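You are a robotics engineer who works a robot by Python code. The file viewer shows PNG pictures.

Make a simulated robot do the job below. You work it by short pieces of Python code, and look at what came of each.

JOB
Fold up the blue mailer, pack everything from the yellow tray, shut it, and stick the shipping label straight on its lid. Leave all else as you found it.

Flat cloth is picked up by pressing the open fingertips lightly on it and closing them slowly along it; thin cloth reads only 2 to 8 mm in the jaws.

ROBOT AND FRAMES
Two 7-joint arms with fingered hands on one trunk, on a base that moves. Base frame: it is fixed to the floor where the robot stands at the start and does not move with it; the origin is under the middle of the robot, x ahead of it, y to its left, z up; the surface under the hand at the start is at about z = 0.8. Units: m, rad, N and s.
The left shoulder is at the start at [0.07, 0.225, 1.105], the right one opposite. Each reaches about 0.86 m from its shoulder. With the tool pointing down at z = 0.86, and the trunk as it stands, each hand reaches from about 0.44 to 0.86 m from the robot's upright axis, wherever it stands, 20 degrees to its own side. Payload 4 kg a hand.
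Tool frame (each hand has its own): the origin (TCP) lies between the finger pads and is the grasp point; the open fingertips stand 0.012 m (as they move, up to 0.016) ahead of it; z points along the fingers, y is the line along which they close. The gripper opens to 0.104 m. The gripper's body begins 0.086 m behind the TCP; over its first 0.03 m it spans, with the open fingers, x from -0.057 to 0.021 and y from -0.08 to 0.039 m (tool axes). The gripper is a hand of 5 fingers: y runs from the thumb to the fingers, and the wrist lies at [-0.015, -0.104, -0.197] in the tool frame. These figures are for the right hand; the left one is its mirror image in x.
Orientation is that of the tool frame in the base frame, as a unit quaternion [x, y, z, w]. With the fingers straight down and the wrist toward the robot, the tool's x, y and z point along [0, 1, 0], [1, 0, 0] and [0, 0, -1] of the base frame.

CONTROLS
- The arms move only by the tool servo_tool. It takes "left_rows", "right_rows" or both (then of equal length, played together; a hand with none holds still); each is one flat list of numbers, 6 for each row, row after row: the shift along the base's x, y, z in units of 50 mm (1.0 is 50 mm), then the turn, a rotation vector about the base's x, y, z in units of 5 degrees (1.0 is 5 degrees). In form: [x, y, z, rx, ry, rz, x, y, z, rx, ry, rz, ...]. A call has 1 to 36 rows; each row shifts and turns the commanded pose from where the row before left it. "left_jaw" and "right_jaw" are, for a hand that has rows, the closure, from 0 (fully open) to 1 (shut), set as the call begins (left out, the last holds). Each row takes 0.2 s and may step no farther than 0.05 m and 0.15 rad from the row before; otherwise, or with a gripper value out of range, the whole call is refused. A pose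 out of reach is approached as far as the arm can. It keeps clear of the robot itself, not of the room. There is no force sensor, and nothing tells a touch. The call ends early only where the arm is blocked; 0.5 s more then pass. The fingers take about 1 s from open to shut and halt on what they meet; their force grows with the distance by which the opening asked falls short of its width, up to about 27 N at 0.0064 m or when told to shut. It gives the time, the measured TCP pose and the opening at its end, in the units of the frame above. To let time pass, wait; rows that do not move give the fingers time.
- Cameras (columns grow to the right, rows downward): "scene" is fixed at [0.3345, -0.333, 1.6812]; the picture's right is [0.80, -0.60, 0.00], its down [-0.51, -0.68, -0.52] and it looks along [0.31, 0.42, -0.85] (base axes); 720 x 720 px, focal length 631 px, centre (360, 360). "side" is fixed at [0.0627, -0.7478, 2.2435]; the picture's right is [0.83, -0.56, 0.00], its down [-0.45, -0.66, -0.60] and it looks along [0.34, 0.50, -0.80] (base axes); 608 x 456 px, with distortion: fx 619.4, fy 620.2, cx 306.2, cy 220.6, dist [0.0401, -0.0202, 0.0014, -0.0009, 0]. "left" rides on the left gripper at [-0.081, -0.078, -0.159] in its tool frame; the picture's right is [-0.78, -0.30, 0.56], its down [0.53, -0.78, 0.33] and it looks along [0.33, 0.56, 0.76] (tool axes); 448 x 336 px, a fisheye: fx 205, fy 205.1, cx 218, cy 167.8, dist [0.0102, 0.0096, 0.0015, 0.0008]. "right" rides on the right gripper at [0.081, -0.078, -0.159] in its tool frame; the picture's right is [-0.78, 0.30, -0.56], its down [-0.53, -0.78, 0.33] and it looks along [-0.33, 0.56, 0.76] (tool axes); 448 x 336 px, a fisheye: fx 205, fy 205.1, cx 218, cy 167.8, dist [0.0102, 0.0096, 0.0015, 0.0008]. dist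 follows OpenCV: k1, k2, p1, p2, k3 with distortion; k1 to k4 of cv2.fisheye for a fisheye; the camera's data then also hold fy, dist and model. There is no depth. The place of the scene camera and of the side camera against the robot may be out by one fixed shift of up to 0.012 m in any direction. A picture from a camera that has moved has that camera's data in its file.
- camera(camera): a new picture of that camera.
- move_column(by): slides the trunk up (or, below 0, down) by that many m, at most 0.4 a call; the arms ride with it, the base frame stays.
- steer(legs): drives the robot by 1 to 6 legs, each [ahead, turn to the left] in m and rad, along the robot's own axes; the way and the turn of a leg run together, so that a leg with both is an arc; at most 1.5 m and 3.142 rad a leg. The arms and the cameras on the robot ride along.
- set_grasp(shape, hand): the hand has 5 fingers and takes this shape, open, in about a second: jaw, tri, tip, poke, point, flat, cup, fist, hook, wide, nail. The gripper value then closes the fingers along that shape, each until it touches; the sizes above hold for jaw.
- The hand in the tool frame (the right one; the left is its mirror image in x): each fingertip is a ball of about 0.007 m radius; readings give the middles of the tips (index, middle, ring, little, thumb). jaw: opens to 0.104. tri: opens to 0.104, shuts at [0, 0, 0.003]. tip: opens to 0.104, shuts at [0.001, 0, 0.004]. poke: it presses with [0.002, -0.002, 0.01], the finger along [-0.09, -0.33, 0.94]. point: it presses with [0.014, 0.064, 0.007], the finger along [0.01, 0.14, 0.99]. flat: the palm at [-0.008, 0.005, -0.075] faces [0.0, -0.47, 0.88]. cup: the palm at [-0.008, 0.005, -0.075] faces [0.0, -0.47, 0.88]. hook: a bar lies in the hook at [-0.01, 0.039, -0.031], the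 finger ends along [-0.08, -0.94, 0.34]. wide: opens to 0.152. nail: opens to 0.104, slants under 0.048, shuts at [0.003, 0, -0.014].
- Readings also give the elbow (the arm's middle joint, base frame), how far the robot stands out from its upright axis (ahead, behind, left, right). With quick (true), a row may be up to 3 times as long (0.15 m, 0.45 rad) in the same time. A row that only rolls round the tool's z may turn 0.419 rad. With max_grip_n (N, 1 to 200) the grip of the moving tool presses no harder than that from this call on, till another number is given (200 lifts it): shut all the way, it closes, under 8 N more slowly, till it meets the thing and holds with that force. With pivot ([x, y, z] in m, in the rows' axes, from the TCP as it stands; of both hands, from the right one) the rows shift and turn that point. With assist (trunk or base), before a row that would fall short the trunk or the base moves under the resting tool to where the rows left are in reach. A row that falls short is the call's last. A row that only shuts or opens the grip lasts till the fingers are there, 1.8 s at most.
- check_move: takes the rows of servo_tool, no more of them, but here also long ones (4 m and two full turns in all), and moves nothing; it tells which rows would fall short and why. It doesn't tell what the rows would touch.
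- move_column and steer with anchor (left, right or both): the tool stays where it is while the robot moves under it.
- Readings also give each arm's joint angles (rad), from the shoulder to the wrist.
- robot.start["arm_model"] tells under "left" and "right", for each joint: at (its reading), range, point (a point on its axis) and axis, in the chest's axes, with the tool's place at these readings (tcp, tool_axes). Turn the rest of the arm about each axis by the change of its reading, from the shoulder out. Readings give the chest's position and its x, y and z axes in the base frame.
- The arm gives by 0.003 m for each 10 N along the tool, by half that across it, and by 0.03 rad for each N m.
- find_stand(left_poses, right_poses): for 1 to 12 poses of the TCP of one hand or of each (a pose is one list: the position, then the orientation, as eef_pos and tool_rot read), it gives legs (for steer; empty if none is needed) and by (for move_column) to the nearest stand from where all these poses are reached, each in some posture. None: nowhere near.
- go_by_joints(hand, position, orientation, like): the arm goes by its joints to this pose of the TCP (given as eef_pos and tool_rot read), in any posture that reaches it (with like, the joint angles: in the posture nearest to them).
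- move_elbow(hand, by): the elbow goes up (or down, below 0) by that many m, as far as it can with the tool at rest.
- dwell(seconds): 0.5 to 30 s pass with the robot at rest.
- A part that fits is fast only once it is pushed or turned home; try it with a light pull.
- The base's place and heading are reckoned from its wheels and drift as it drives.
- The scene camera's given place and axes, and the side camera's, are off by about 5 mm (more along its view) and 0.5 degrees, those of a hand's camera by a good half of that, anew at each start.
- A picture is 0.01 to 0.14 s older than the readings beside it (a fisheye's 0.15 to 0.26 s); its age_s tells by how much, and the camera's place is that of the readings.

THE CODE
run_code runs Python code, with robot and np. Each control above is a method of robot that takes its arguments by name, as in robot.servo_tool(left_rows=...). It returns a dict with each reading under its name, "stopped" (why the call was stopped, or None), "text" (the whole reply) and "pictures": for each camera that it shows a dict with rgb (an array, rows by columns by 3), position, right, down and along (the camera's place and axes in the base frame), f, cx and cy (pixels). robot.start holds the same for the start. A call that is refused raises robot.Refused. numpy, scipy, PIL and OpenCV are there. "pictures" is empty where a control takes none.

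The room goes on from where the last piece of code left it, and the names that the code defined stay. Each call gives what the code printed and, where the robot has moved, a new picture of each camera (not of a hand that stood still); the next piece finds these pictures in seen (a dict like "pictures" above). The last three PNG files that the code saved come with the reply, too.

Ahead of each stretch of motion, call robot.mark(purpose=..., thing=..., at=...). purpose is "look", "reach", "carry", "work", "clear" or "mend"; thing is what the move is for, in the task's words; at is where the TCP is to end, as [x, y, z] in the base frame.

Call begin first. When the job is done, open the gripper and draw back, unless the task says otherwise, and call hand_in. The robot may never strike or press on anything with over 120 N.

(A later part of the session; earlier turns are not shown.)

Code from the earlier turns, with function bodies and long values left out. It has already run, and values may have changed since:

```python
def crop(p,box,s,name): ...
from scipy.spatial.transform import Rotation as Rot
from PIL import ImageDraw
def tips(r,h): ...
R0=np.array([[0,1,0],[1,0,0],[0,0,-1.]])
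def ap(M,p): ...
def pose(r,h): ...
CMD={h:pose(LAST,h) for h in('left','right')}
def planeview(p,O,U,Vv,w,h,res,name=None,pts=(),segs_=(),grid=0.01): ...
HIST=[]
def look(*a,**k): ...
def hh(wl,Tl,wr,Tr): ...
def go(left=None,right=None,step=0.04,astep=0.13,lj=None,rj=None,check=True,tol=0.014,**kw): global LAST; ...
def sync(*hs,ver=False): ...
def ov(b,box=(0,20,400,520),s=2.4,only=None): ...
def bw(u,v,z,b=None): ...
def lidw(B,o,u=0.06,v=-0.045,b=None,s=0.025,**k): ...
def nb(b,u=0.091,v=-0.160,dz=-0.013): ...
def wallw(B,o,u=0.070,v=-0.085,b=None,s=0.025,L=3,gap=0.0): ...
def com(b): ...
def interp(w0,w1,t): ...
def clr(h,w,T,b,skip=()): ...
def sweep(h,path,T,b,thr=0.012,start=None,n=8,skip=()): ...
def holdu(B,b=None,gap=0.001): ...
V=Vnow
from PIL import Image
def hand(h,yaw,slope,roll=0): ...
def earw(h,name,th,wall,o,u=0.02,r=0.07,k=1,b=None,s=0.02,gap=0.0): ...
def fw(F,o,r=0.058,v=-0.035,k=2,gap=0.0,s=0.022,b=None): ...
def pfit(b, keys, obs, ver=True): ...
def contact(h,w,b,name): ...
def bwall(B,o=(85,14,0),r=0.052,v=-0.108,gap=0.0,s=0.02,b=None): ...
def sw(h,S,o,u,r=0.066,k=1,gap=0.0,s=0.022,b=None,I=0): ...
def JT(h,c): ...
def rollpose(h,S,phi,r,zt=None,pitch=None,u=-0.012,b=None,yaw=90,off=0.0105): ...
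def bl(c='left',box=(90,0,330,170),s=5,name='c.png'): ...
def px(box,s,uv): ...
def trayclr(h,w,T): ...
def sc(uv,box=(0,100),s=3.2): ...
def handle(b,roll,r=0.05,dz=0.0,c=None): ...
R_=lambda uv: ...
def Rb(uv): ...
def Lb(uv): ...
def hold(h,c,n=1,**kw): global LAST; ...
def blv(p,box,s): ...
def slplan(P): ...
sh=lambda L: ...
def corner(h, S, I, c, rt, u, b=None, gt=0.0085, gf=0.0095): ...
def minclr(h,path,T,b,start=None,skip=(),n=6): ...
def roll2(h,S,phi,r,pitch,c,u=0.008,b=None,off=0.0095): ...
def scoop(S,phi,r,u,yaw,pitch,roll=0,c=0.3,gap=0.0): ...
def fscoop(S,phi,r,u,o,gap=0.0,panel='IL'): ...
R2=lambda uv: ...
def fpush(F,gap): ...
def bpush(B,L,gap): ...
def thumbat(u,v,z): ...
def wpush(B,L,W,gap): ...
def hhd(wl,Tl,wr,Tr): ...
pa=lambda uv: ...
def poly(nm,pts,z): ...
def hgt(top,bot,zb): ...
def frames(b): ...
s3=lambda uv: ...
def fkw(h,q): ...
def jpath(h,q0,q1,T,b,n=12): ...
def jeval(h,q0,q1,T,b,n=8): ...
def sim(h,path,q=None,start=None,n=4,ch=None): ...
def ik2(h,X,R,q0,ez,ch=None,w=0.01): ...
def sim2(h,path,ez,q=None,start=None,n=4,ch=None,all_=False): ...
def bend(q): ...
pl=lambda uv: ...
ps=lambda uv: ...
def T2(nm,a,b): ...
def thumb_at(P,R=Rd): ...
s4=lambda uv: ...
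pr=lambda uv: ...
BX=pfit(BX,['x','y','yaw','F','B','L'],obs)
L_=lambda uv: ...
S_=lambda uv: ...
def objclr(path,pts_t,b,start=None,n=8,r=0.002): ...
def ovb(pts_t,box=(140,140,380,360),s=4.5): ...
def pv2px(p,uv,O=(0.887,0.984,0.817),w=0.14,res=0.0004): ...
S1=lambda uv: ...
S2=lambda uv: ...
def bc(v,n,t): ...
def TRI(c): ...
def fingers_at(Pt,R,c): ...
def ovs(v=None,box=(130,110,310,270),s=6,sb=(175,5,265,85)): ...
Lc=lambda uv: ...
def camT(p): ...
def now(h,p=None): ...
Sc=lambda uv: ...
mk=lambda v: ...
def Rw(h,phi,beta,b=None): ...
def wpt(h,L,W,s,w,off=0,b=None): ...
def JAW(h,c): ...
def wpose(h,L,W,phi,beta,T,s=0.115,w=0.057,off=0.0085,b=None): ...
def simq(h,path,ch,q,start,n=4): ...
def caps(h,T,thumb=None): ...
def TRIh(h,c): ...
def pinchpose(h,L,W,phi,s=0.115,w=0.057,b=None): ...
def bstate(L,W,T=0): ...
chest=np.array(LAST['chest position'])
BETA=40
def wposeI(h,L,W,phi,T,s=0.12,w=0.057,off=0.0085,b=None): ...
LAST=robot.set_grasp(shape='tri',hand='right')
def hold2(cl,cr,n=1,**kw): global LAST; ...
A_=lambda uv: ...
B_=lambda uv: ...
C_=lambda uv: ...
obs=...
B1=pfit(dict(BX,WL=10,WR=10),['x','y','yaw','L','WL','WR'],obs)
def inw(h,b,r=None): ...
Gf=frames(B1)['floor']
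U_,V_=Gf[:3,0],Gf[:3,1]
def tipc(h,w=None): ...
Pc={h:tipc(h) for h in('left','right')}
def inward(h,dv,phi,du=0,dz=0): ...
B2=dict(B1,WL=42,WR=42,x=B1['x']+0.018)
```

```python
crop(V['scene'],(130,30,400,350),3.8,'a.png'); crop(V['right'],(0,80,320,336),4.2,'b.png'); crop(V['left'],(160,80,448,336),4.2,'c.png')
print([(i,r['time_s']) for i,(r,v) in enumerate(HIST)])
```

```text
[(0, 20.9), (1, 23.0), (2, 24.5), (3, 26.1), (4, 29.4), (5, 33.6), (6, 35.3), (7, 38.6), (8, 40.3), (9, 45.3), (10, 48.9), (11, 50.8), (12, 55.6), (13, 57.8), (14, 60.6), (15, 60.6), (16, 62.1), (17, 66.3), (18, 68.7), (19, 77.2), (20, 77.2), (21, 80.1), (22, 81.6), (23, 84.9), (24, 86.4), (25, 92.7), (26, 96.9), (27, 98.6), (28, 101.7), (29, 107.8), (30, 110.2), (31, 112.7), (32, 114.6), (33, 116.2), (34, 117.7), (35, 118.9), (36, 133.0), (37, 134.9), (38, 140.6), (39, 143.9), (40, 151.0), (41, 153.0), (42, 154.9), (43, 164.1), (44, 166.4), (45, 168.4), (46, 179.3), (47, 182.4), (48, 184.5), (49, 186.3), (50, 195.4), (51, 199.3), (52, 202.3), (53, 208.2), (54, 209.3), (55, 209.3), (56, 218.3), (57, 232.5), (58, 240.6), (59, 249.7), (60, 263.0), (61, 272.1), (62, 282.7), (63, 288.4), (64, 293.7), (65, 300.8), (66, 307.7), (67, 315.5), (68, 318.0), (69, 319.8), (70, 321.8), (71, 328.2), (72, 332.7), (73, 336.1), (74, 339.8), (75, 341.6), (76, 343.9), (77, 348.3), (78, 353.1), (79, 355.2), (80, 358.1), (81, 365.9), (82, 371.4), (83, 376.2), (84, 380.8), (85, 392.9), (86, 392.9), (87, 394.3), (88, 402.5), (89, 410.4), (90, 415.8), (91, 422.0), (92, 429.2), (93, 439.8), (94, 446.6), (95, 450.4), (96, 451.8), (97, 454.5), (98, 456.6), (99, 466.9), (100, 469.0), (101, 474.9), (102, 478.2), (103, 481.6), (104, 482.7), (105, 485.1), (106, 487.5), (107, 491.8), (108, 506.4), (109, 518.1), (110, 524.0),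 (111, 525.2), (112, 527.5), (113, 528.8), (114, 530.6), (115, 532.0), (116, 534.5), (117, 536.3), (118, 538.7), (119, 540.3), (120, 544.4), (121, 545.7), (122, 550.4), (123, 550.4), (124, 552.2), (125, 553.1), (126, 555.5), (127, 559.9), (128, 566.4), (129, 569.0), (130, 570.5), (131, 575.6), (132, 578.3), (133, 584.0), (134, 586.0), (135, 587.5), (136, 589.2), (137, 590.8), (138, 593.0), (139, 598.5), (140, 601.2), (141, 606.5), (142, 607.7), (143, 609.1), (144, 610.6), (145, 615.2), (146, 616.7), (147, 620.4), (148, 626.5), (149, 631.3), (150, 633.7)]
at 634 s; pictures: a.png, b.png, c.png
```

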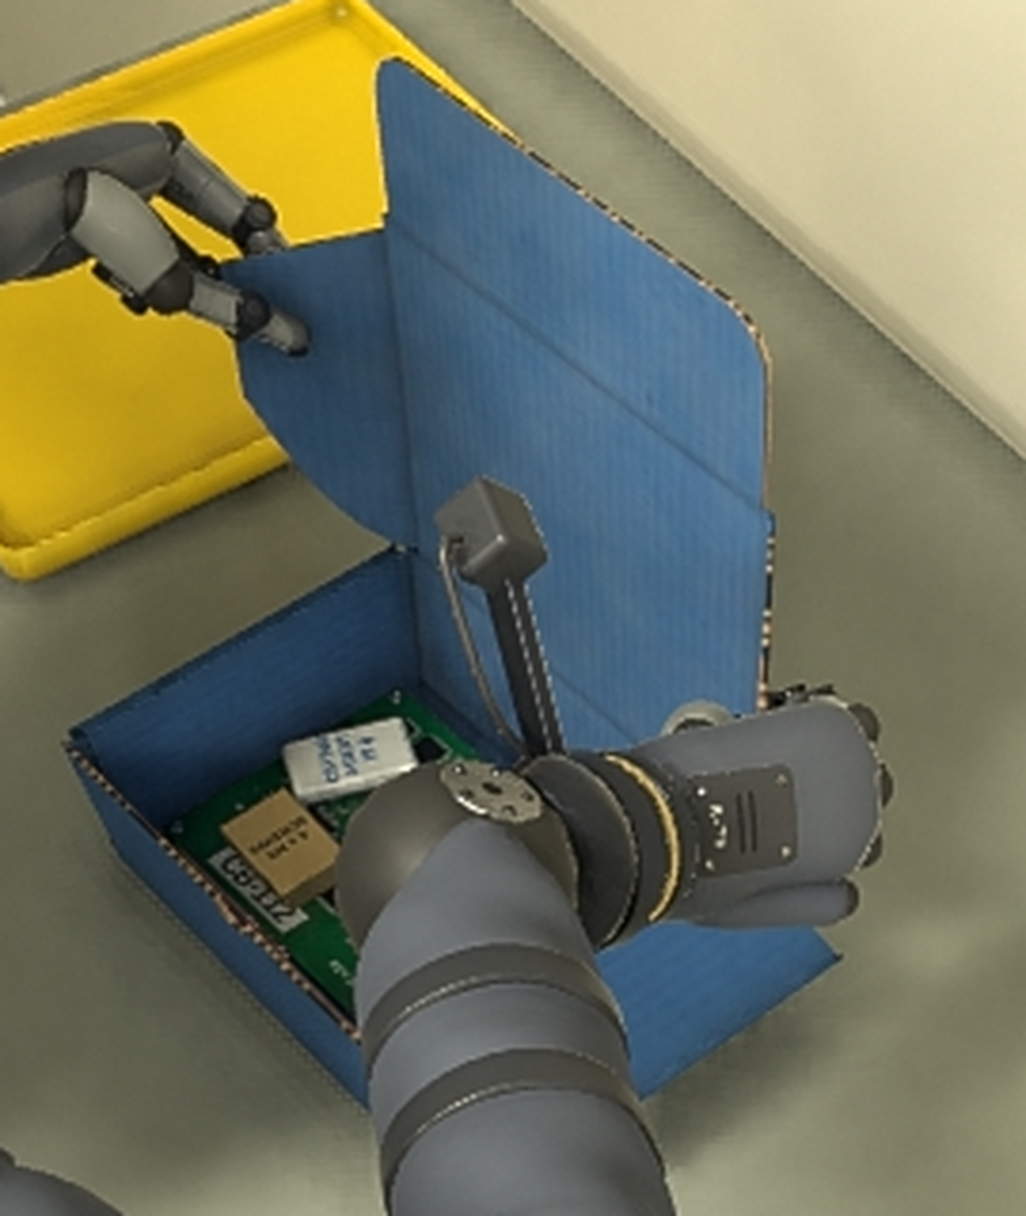

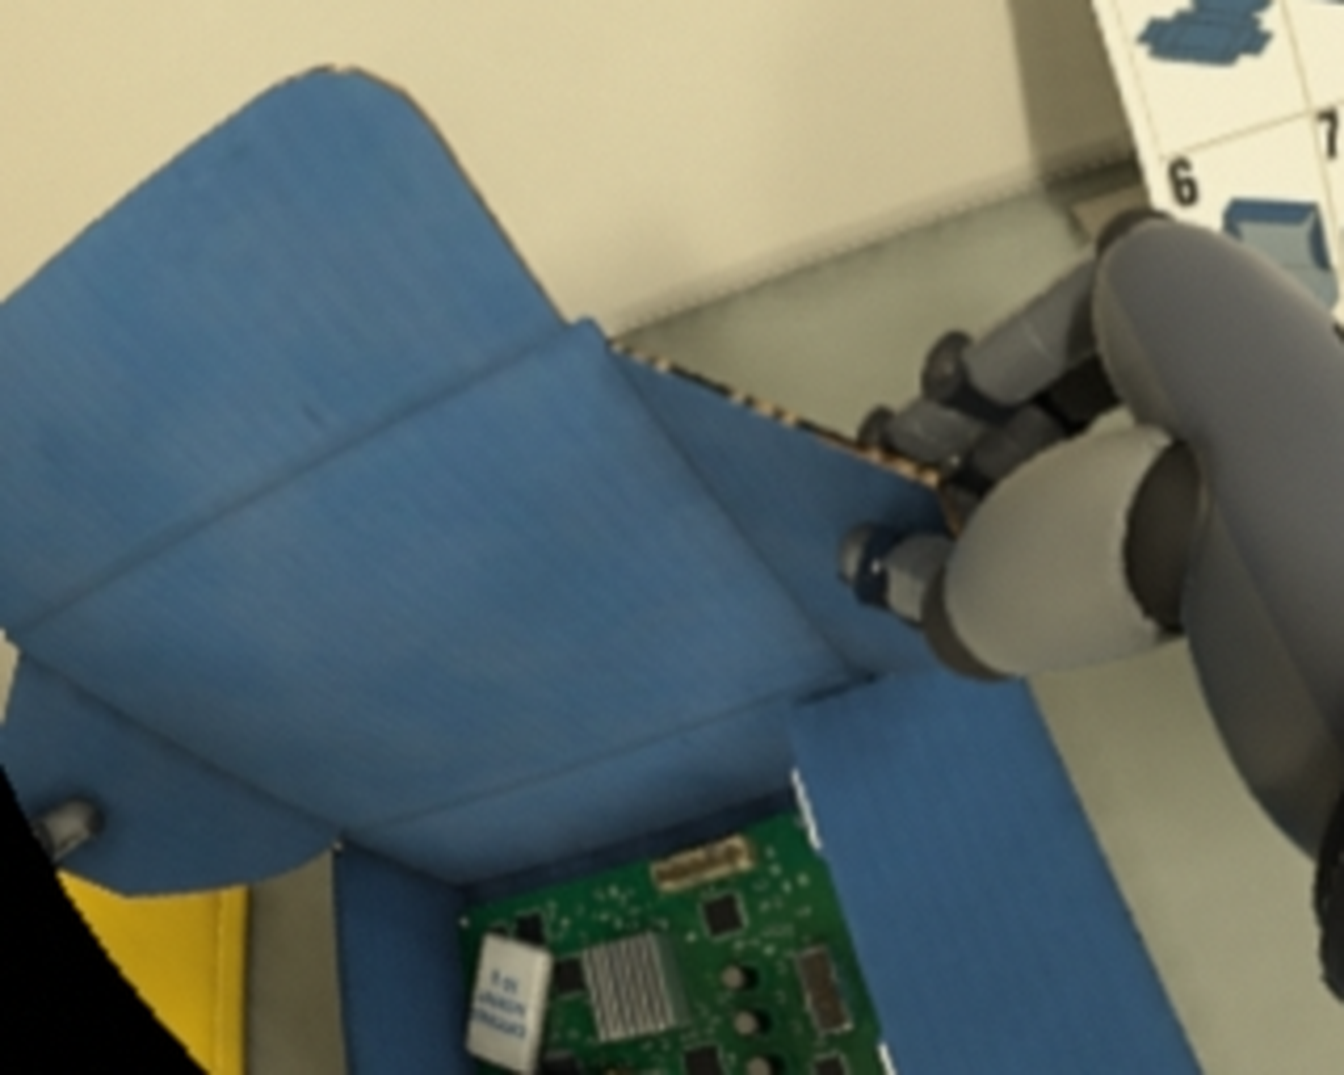

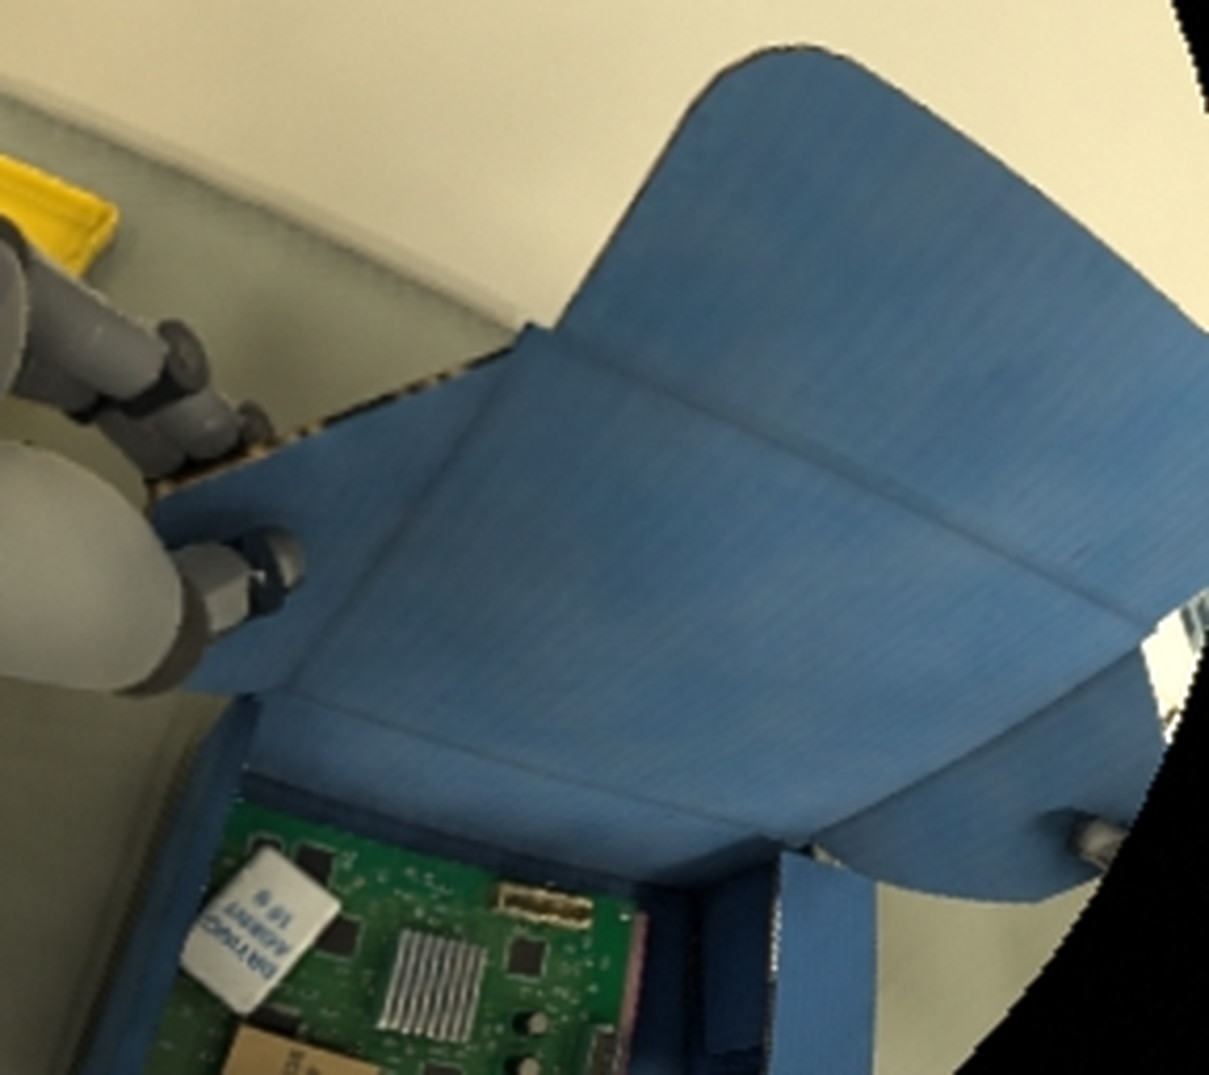

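```python
A_=lambda uv:px((160,80,448,336),4.2,uv); B_=lambda uv:px((0,80,320,336),4.2,uv); C_=lambda uv:px((130,30,400,350),3.8,uv); D_=lambda uv:px((180,60,340,250),6,uv)
obs=[('left','L',(0.1764,0.123),A_((530,325))),('left','WL',(0.143,0.075),A_((148,492))),('left','L',(0.1764,-0.123),A_((1140,645))),('left','IR',(0.0835,-0.082),A_((780,850))),
('right','L',(0.1764,-0.123),B_((590,319))),('right','WR',(0.143,-0.075),B_((940,480))),('right','L',(0.1764,0.123),B_((12,645))),('right','SL',(0.0896,0.0845),B_((333,848))),('right','IR',(0.0835,-0.082),B_((790,708))),
('scene','WL',(0.143,0.075),C_((218,263))),('scene','L',(0.1764,-0.123),C_((772,515))),('scene','L',(0.1764,0.123),C_((383,213))),('scene','SL',(0.0896,0.0845),C_((392,546))),('scene','SL',(-0.0896,0.0845),C_((70,728))),('scene','F',(-0.082,0.1315),C_((63,745))),('scene','SR',(0.0896,-0.0845),C_((841,958))),('scene','B',(0.0833,0.1315),C_((405,546))),
('side','SR',(0.0896,-0.0845),D_((778,800))),('side','IR',(-0.0835,-0.082),D_((392,838))),('side','F',(-0.082,0.1315),D_((92,595))),('side','L',(0.1764,-0.123),D_((727,428)))]
B2=pfit(dict(B1,WL=42,WR=42,SR=55,IR=130,L=-5,B=85),['x','y','yaw','B','L','WL','WR','SR','IR','F'],obs)
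print(inw('left',B2)); print(inw('right',B2)); ov(B2,(120,20,420,360),3.2)
idx=list(range(78,108)); W=Image.new('RGB',(6*300,5*300)); D=ImageDraw.Draw(W)
for k,i in enumerate(idx):
    r,v=HIST[i]; W.paste(Image.fromarray(v['scene']['rgb']).crop((110,110,440,440)).resize((300,300)),(300*(k%6),300*(k//6))); D.text((300*(k%6)+3,300*(k//6)+3),'%d t%.0f'%(i,r['time_s']),fill=(255,0,0))
W.save('c.png')
```

```text
{'x': 0.59, 'y': 0.3846, 'yaw': 6.1713, 'B': 89.676, 'L': -5.7391, 'WL': 40.2869, 'WR': 41.0601, 'SR': 55.1651, 'IR': 113.1541, 'F': 84.9445} [ 0.8 -1.3  0.2  0.   5.8 -3.3  1.3  0.1 -2.   0.9 -0.2 -0.1 -2.7 -1.  -0.1  0.4  0.4  1.2 -0.8 -0.8 -0.5  1.1 -0.3  0.1  1.7  0.1  1.6  1.1  0.7  0.3 -0.1
 -1.  -0.9  0.9  0.3 -0.2 -1.2  1.5 -0.7  0.2  0.1  0.2]
[[ 0.1207  0.037  -0.0066]
 [ 0.1091  0.0457 -0.0075]
 [ 0.1154  0.0421  0.0048]]
[[ 0.1222 -0.0437 -0.0072]
 [ 0.1047 -0.058  -0.0078]
 [ 0.1147 -0.0494  0.0051]]
at 634 s; pictures: a.png, b.png, c.png
```

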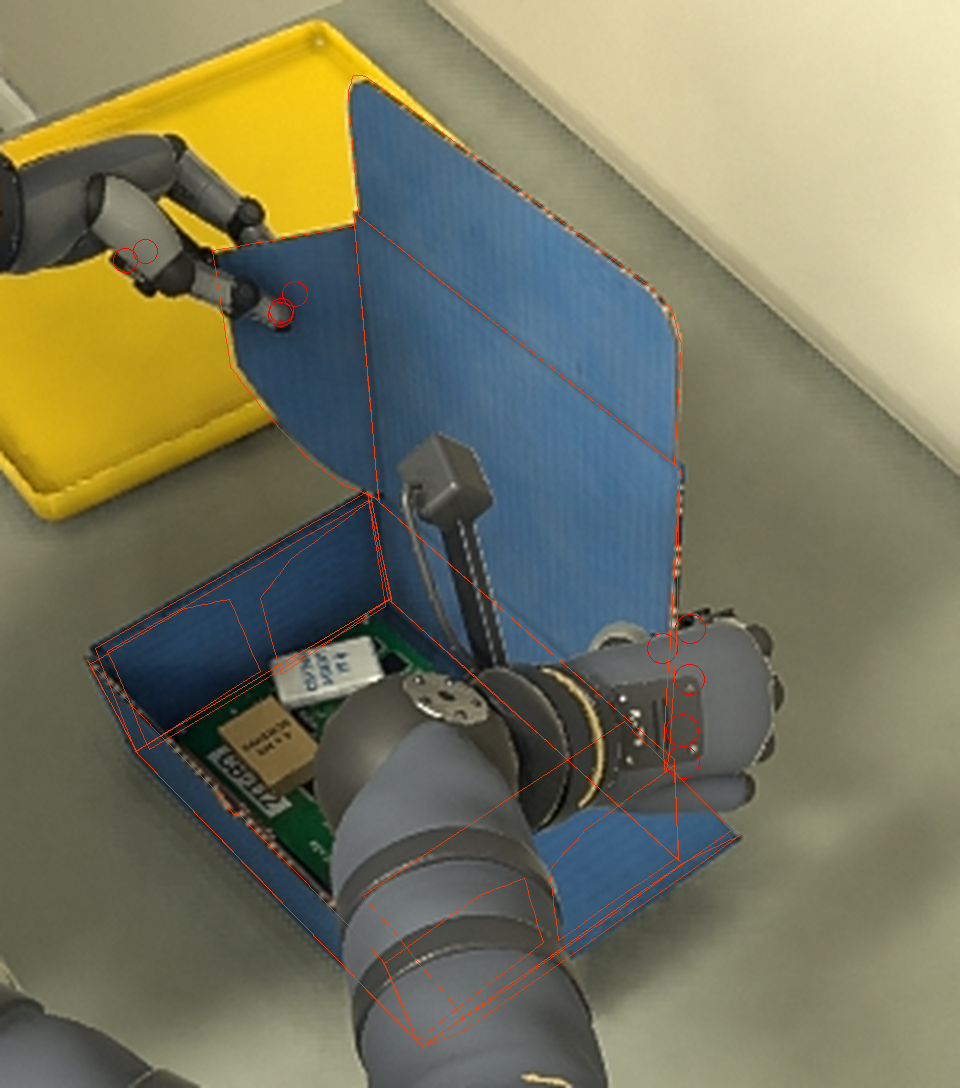

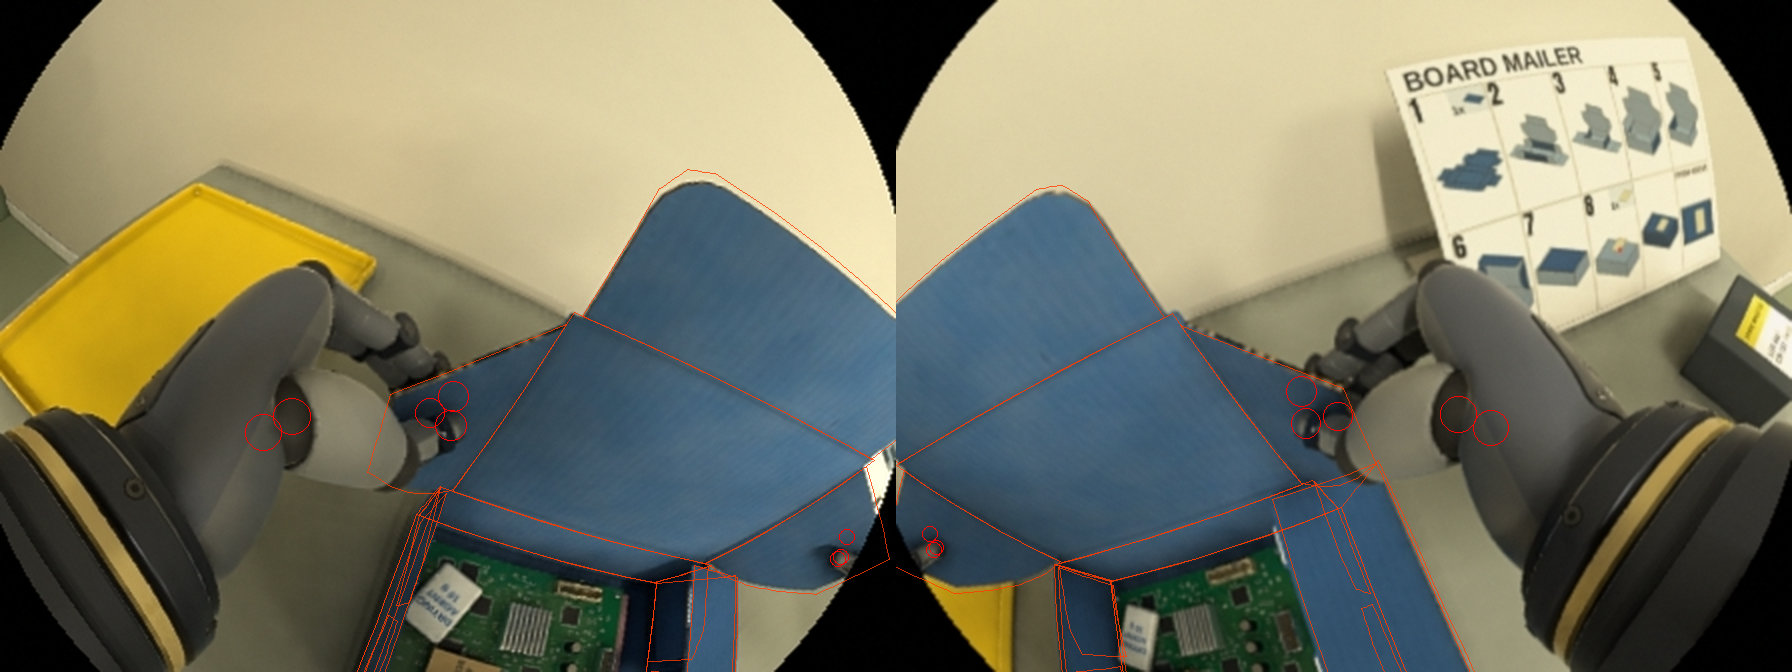

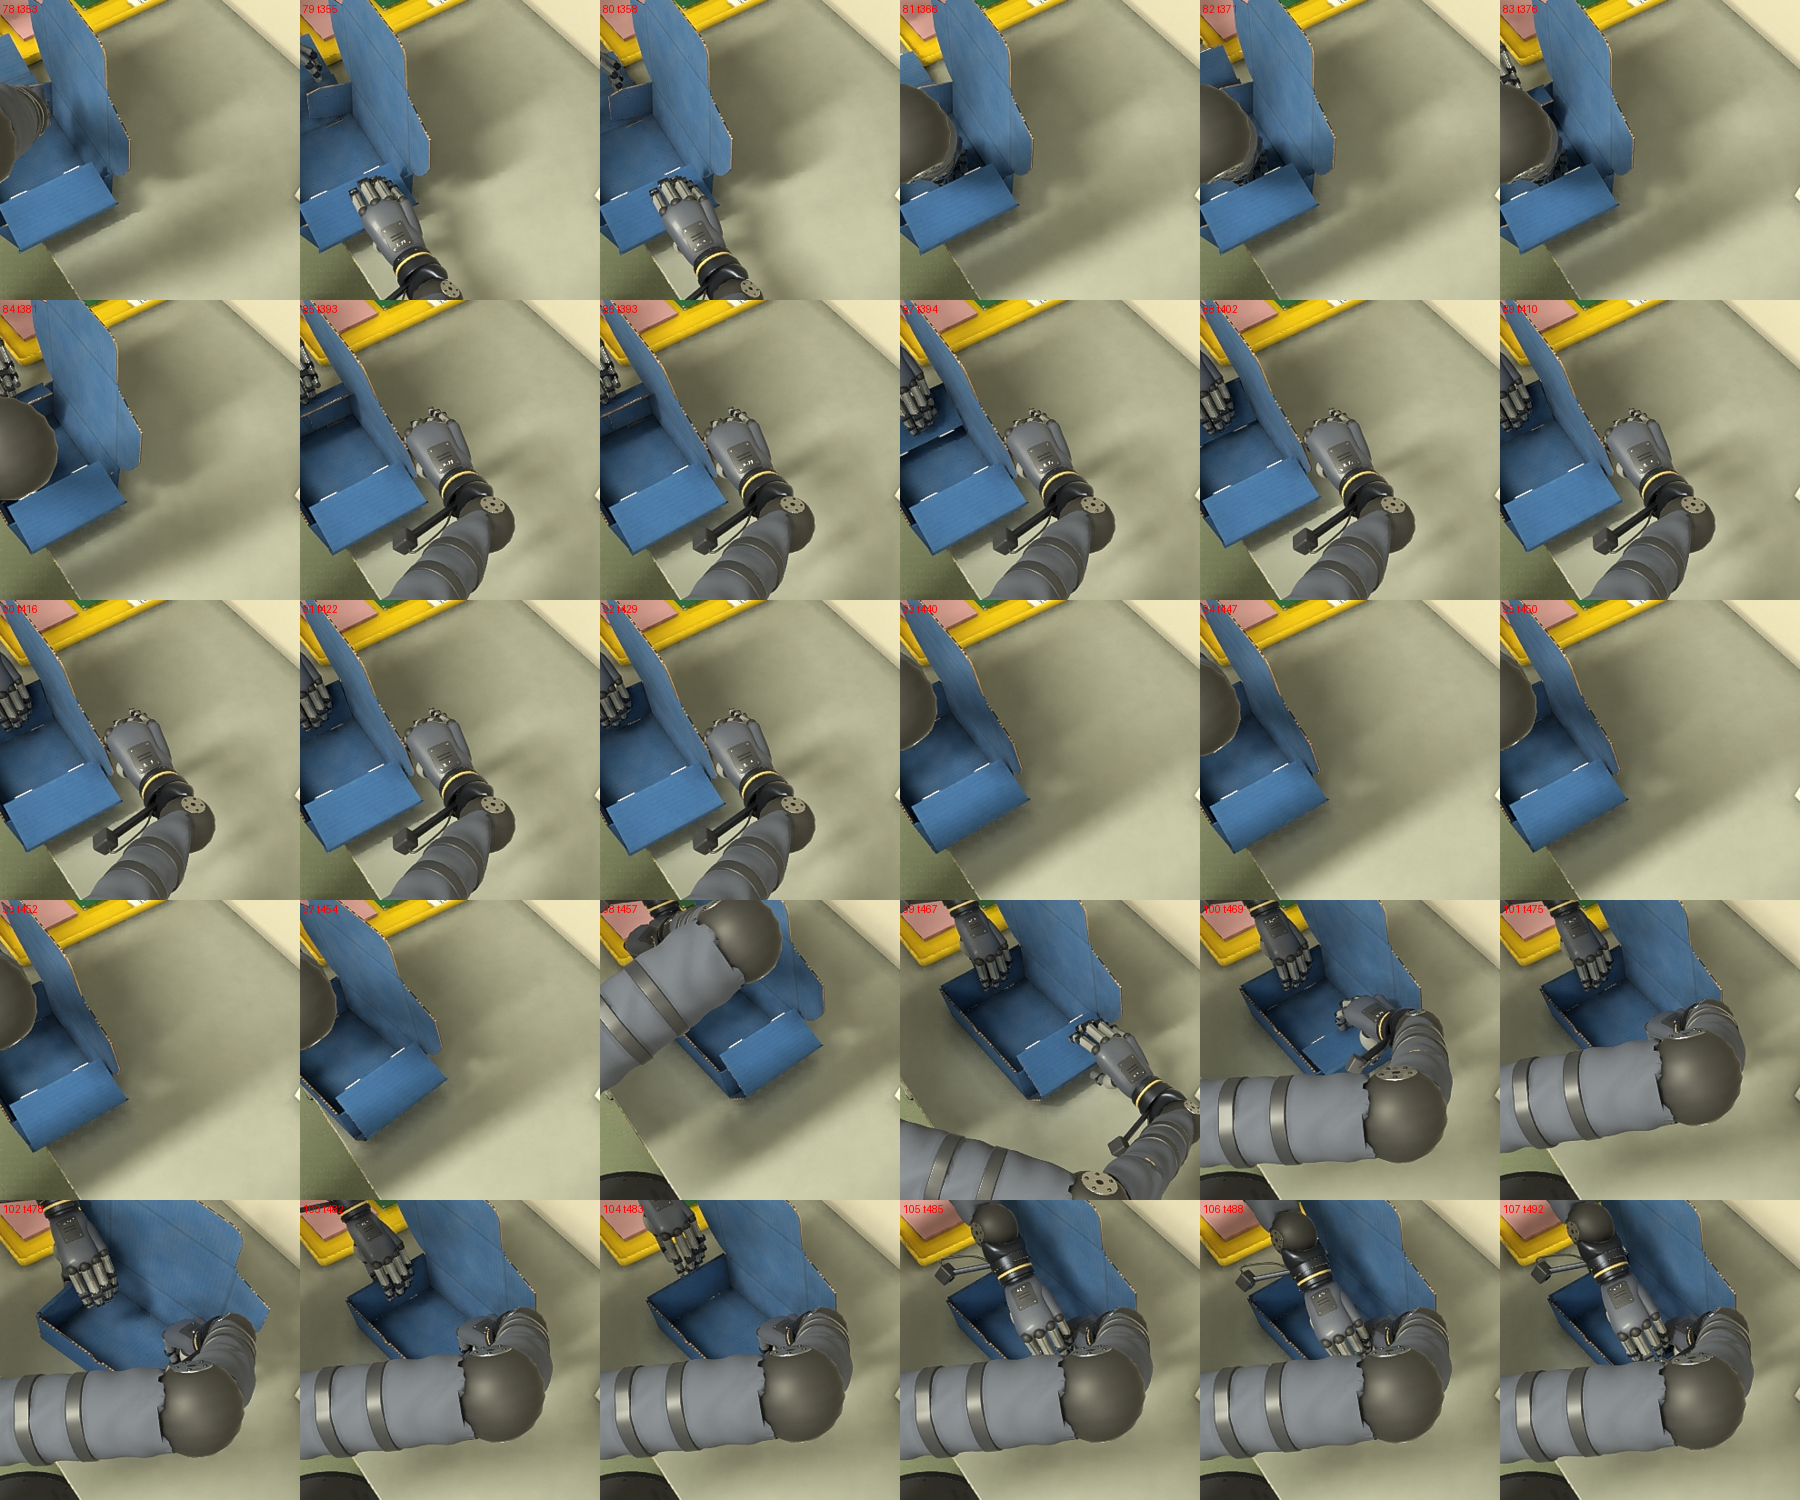

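```python
def yp(R):
    M=R@R0.T; return np.round(Rot.from_matrix(M).as_euler('ZXY',degrees=True)*[1,1,-1],0)[[0,2,1]]
for i in list(range(86,94))+list(range(98,110)):
    r,v=HIST[i]
    for h in('left','right'):
        X,R=pose(r,h); T=tips(r,h); print(i,r['time_s'],h[0],np.round(X,3),'ypr',yp(R),'gap',r[h+'_finger_gap'],r[h+'_shape'],'mid',np.round(T[1],3),'th',np.round(T[4],3),'q',np.round(r[h+'_joint angles'],1),'ch',np.round(r['chest position'],2))
idx=[99,100,101,103,105,106,107,108]; W=Image.new('RGB',(4*448,4*336)); D=ImageDraw.Draw(W)
for k,i in enumerate(idx):
    for j,c in enumerate(('left','right')):
        W.paste(Image.fromarray(np.clip((HIST[i][1][c]['rgb']/255.)**0.65*290,0,255).astype('uint8')),(448*(2*(k%2)+j),336*(k//2))); D.text((448*(2*(k%2)+j)+3,336*(k//2)+3),'%d %s'%(i,c),fill=(255,0,0))
W.save('c.png')
```

```text
86 392.9 l [0.429 0.555 0.896] ypr [-93.  28.   0.] gap 0.0728 jaw mid [0.437 0.513 0.914] th [0.431 0.593 0.873] q [ 1.3  1.2 -1.8  1.8 -0.5  0.9  1.4] ch [-0.01  0.38  1.18]
86 392.9 r [0.521 0.234 0.996] ypr [84. 45. -0.] gap 0.0 jaw mid [0.532 0.236 0.995] th [0.52  0.233 0.993] q [ 1.6  0.9 -2.   1.5  0.2  0.9  1.2] ch [-0.01  0.38  1.18]
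87 394.3 l [0.432 0.533 0.862] ypr [-92.   4.   0.] gap 0.073 jaw mid [0.442 0.488 0.862] th [0.434 0.577 0.856] q [ 1.6  1.  -2.   1.9 -1.   0.7  2. ] ch [-0.01  0.38  1.18]
87 394.3 r [0.52  0.235 0.996] ypr [84. 45. -0.] gap 0.0 jaw mid [0.532 0.236 0.994] th [0.521 0.235 0.995] q [ 1.6  0.9 -2.   1.5  0.2  0.9  1.2] ch [-0.01  0.38  1.18]
88 402.5 l [0.431 0.552 0.836] ypr [-92.   4.  -0.] gap 0.0492 jaw mid [0.441 0.512 0.834] th [0.43  0.572 0.833] q [ 1.6  1.1 -2.   1.9 -1.   0.7  1.9] ch [-0.01  0.38  1.18]
88 402.5 r [0.52  0.235 0.996] ypr [84. 45. -0.] gap 0.0 jaw mid [0.532 0.236 0.994] th [0.522 0.236 0.995] q [ 1.6  0.9 -2.   1.5  0.2  0.9  1.2] ch [-0.01  0.38  1.18]
89 410.4 l [0.428 0.554 0.837] ypr [-92.   4.  -0.] gap 0.0259 jaw mid [0.438 0.528 0.836] th [0.427 0.564 0.834] q [ 1.6  1.1 -2.   1.9 -1.   0.7  2. ] ch [-0.01  0.38  1.18]
89 410.4 r [0.52  0.235 0.996] ypr [84. 45. -0.] gap 0.0 jaw mid [0.532 0.237 0.994] th [0.522 0.236 0.995] q [ 1.6  0.9 -2.   1.5  0.2  0.9  1.2] ch [-0.01  0.38  1.18]
90 415.8 l [0.427 0.554 0.837] ypr [-92.   4.  -0.] gap 0.0262 jaw mid [0.438 0.528 0.836] th [0.428 0.563 0.835] q [ 1.6  1.1 -2.   1.9 -1.   0.7  2. ] ch [-0.01  0.38  1.18]
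90 415.8 r [0.52  0.235 0.996] ypr [84. 45. -0.] gap 0.0 jaw mid [0.532 0.237 0.994] th [0.522 0.236 0.995] q [ 1.6  0.9 -2.   1.5  0.2  0.9  1.2] ch [-0.01  0.38  1.18]
91 422.0 l [0.427 0.554 0.837] ypr [-92.   4.  -0.] gap 0.0252 jaw mid [0.438 0.529 0.836] th [0.427 0.563 0.835] q [ 1.6  1.1 -2.   1.9 -1.   0.7  2. ] ch [-0.01  0.38  1.18]
91 422.0 r [0.52  0.234 0.996] ypr [84. 45. -0.] gap 0.0 jaw mid [0.532 0.235 0.994] th [0.522 0.235 0.996] q [ 1.6  0.9 -2.   1.5  0.2  0.9  1.2] ch [-0.01  0.38  1.18]
92 429.2 l [0.427 0.554 0.837] ypr [-92.   4.  -0.] gap 0.0162 jaw mid [0.436 0.536 0.836] th [0.427 0.556 0.838] q [ 1.6  1.1 -2.   1.9 -1.   0.7  2. ] ch [-0.01  0.38  1.18]
92 429.2 r [0.521 0.234 0.996] ypr [84. 45. -0.] gap 0.0 jaw mid [0.533 0.235 0.994] th [0.522 0.235 0.996] q [ 1.6  0.9 -2.   1.5  0.2  0.9  1.2] ch [-0.01  0.38  1.18]
93 439.8 l [0.427 0.554 0.837] ypr [-92.   3.  -0.] gap 0.0145 jaw mid [0.436 0.538 0.837] th [0.426 0.556 0.836] q [ 1.6  1.1 -2.   1.9 -1.   0.7  2. ] ch [-0.01  0.38  1.18]
93 439.8 r [0.369 0.539 0.904] ypr [110.  12. -11.] gap 0.0 jaw mid [0.38  0.545 0.904] th [0.37  0.54  0.904] q [ 1.9  0.  -2.2  1.8 -0.1  0.2  1.5] ch [-0.01  0.38  1.18]
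98 456.6 l [0.603 0.54  0.84 ] ypr [-92.   3.   0.] gap 0.0024 jaw mid [0.612 0.533 0.836] th [0.6   0.551 0.838] q [ 1.6  1.1 -2.   1.9 -1.   0.7  2. ] ch [0.16 0.37 1.18]
98 456.6 r [0.544 0.532 0.906] ypr [110.  12. -11.] gap 0.0 jaw mid [0.556 0.537 0.906] th [0.546 0.534 0.907] q [ 1.9  0.  -2.2  1.7 -0.1  0.2  1.5] ch [0.16 0.37 1.18]
99 466.9 l [0.603 0.54  0.84 ] ypr [-92.   3.   0.] gap 0.0023 jaw mid [0.613 0.533 0.836] th [0.602 0.552 0.837] q [ 1.6  1.1 -2.   1.9 -1.   0.7  2. ] ch [0.16 0.37 1.18]
99 466.9 r [0.64  0.228 0.895] ypr [95. 54.  0.] gap 0.0638 jaw mid [0.649 0.255 0.924] th [0.641 0.208 0.862] q [ 1.3  0.8 -1.9  1.3  0.2  1.2  0.9] ch [0.16 0.37 1.18]
100 469.0 l [0.605 0.539 0.841] ypr [-92.   3.   0.] gap 0.0024 jaw mid [0.615 0.532 0.838] th [0.606 0.551 0.837] q [ 1.6  1.1 -2.   1.9 -1.   0.7  2. ] ch [0.17 0.37 1.17]
100 469.0 r [0.625 0.302 0.875] ypr [94. 19. -0.] gap 0.065 jaw mid [0.634 0.341 0.883] th [0.628 0.261 0.858] q [ 1.7  0.6 -2.3  1.7 -0.1  0.6  1.4] ch [0.17 0.37 1.17]
101 474.9 l [0.604 0.537 0.842] ypr [-92.   4.   0.] gap 0.003 jaw mid [0.614 0.531 0.839] th [0.604 0.548 0.839] q [ 1.6  1.1 -2.   1.9 -1.   0.7  2. ] ch [0.16 0.37 1.17]
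101 474.9 r [0.626 0.277 0.841] ypr [95.  3.  0.] gap 0.0082 jaw mid [0.638 0.289 0.839] th [0.627 0.269 0.84 ] q [ 1.8  0.5 -2.4  1.7 -0.4  0.5  1.7] ch [0.16 0.37 1.17]
102 478.2 l [0.56  0.413 0.938] ypr [-100.    7.    4.] gap 0.0594 jaw mid [0.566 0.386 0.938] th [0.543 0.462 0.928] q [ 1.8  0.8 -2.   2.1 -1.1  0.6  2.3] ch [0.16 0.37 1.17]
102 478.2 r [0.641 0.249 0.839] ypr [94.  5. -1.] gap 0.0162 jaw mid [0.652 0.257 0.839] th [0.651 0.222 0.834] q [ 1.8  0.6 -2.3  1.6 -0.4  0.6  1.6] ch [0.16 0.37 1.17]
103 481.6 l [0.588 0.505 0.864] ypr [-85.   5.   1.] gap 0.0355 jaw mid [0.601 0.481 0.863] th [0.585 0.531 0.858] q [ 1.7  1.1 -2.1  2.1 -1.2  0.5  2.3] ch [0.16 0.37 1.17]
103 481.6 r [0.637 0.259 0.84 ] ypr [94.  4. -0.] gap 0.0059 jaw mid [0.648 0.266 0.836] th [0.642 0.243 0.835] q [ 1.8  0.6 -2.4  1.7 -0.4  0.5  1.6] ch [0.16 0.37 1.17]
104 482.7 l [0.584 0.511 0.925] ypr [-88.   6.   1.] gap 0.0359 jaw mid [0.596 0.486 0.925] th [0.583 0.537 0.92 ] q [ 1.8  1.1 -2.   2.1 -1.   0.7  2.2] ch [0.16 0.37 1.17]
104 482.7 r [0.638 0.259 0.839] ypr [94.  4. -0.] gap 0.0067 jaw mid [0.648 0.266 0.836] th [0.643 0.243 0.835] q [ 1.8  0.6 -2.4  1.7 -0.4  0.5  1.6] ch [0.16 0.37 1.17]
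105 485.1 l [0.578 0.251 0.909] ypr [-104.   13.   12.] gap 0.0 jaw mid [0.587 0.245 0.91 ] th [0.578 0.25  0.911] q [ 1.7  0.4 -2.   1.9 -1.2  0.3  2.5] ch [0.16 0.37 1.17]
105 485.1 r [0.637 0.258 0.838] ypr [94.  4. -0.] gap 0.0031 jaw mid [0.649 0.264 0.837] th [0.643 0.244 0.834] q [ 1.8  0.6 -2.4  1.7 -0.4  0.5  1.6] ch [0.16 0.37 1.17]
106 487.5 l [0.574 0.251 0.897] ypr [-104.   14.   12.] gap 0.0 jaw mid [0.583 0.242 0.897] th [0.577 0.251 0.897] q [ 1.7  0.4 -2.1  1.9 -1.2  0.2  2.5] ch [0.16 0.37 1.17]
106 487.5 r [0.637 0.26  0.837] ypr [94.  4. -0.] gap 0.0054 jaw mid [0.647 0.267 0.835] th [0.643 0.246 0.833] q [ 1.8  0.6 -2.4  1.7 -0.4  0.5  1.6] ch [0.16 0.37 1.17]
107 491.8 l [0.574 0.256 0.911] ypr [-104.   13.   12.] gap 0.0 jaw mid [0.583 0.246 0.909] th [0.577 0.254 0.91 ] q [ 1.7  0.4 -2.   1.9 -1.2  0.3  2.5] ch [0.17 0.37 1.17]
107 491.8 r [0.636 0.255 0.84 ] ypr [94.  4. -0.] gap 0.0406 jaw mid [0.646 0.284 0.838] th [0.638 0.227 0.834] q [ 1.8  0.6 -2.3  1.7 -0.5  0.6  1.7] ch [0.17 0.37 1.17]
108 506.4 l [0.563 0.28  0.923] ypr [-102.   27.    7.] gap 0.0 jaw mid [0.57  0.268 0.922] th [0.565 0.274 0.926] q [ 1.4  0.6 -1.7  1.9 -1.   0.4  2.1] ch [0.17 0.37 1.17]
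108 506.4 r [0.61 0.13 0.95] ypr [90. 39.  0.] gap 0.0406 jaw mid [0.621 0.155 0.965] th [0.61  0.11  0.929] q [ 1.5  1.2 -2.   1.6 -0.1  1.1  1.2] ch [0.17 0.37 1.17]
109 518.1 l [0.616 0.86  0.9  ] ypr [ 3. -0.  0.] gap 0.0 jaw mid [0.624 0.87  0.894] th [0.621 0.864 0.901] q [ 1.5  1.8 -1.7  2.   1.2 -0.7  0.4] ch [0.17 0.37 1.17]
109 518.1 r [0.609 0.13  0.95 ] ypr [90. 39.  0.] gap 0.0406 jaw mid [0.62  0.155 0.965] th [0.609 0.11  0.929] q [ 1.6  1.2 -2.   1.6 -0.1  1.1  1.2] ch [0.17 0.37 1.17]
at 634 s; pictures: c.png
```

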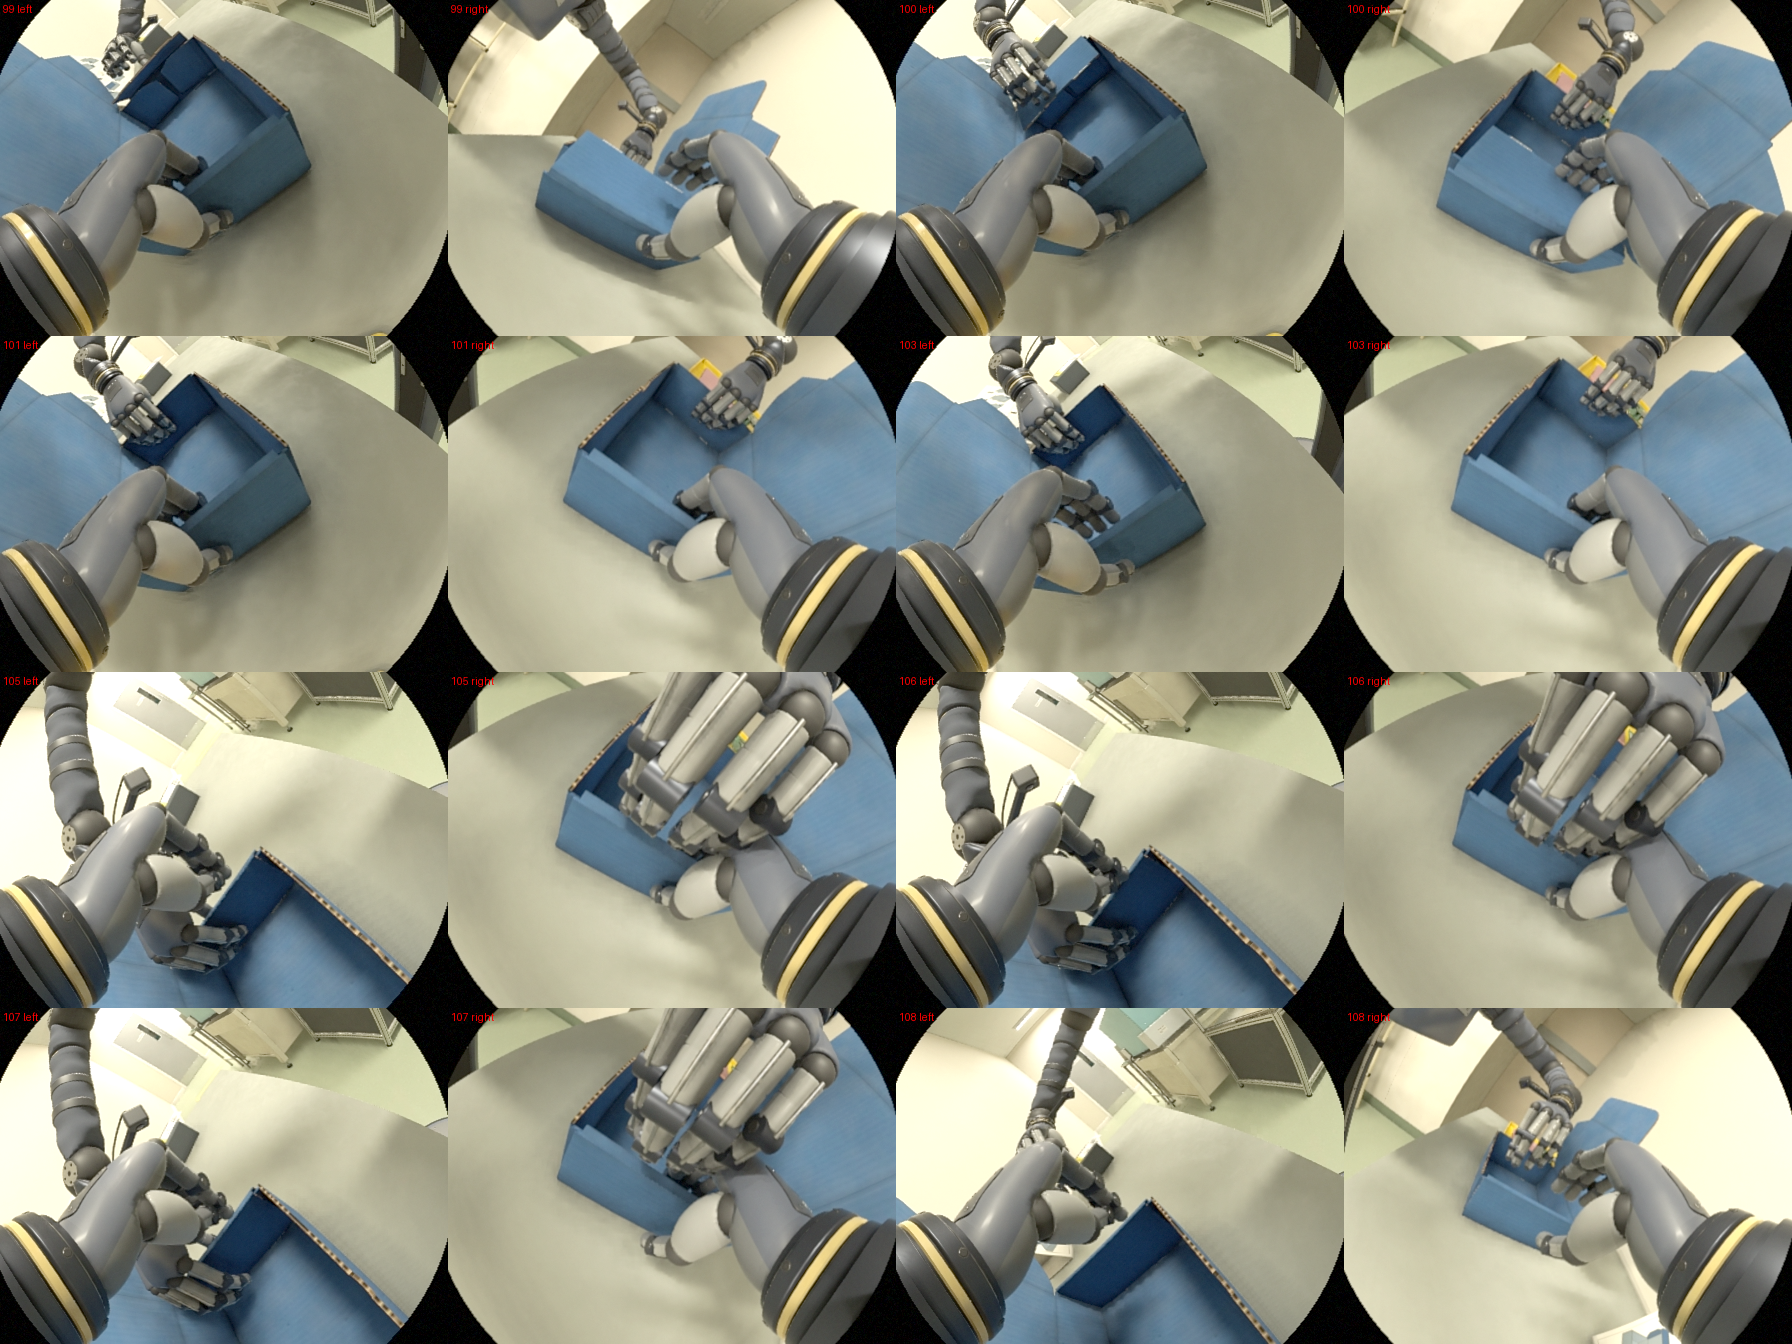

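```python
keys=set()
for r,v in HIST:
    for l in r['text'].split('\n'): keys.add(l.split(':')[0][:40])
print(keys)
def br(p,g=0.42,k=330): q=dict(p); q['rgb']=np.clip((p['rgb']/255.)**g*k,0,255).astype('uint8'); return q
G=frames(BX)['floor']; U,Vv,Z=G[:3,0],G[:3,1],G[:3,2]
ims=[]
for i,c,sg in [(108,'left',-1),(124,'left',-1),(132,'left',-1),(145,'left',-1),(108,'scene',1),(141,'scene',1),(108,'right',1),(148,'right',1)]:
    im=planeview(br(HIST[i][1][c]),bw(0,sg*0.126,0.835),-U if sg<0 else U,Z,0.21,0.125,0.0003,grid=0); D=ImageDraw.Draw(im); D.text((3,3),'%d %s'%(i,c),fill=(255,0,0))
    for z in(0.8025,0.887): y=(0.835+0.0625-z)/0.0003; D.line([(0,y),(25,y)],fill=(255,0,0)); D.line([(675,y),(700,y)],fill=(255,0,0))
    ims.append(im)
W=Image.new('RGB',(1400,417*4))
for k,im in enumerate(ims): W.paste(im,(700*(k//4),417*(k%4)))
W.save('c.png')
```

```text
{'right joints allow a turn about the tool', 'trunk travel left (down, up)', 'right_fingertips', 'chest position', 'left_elbow', 'right_shape', 'left_eef_pos', 'left_tool_rot', 'stands out', 'time_s', 'left_finger_gap', 'left_fingertips', 'right_finger_gap', 'right_elbow', 'right_tool_rot', 'left_shape', 'stopped in row 6 (left hand)', 'left_joint angles', 'robot x, y, heading', 'chest axes', 'right_eef_pos', 'right_joint angles', "left joints allow a turn about the tool'", 'left hand out of reach, approached as fa'}
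at 634 s; pictures: c.png
```

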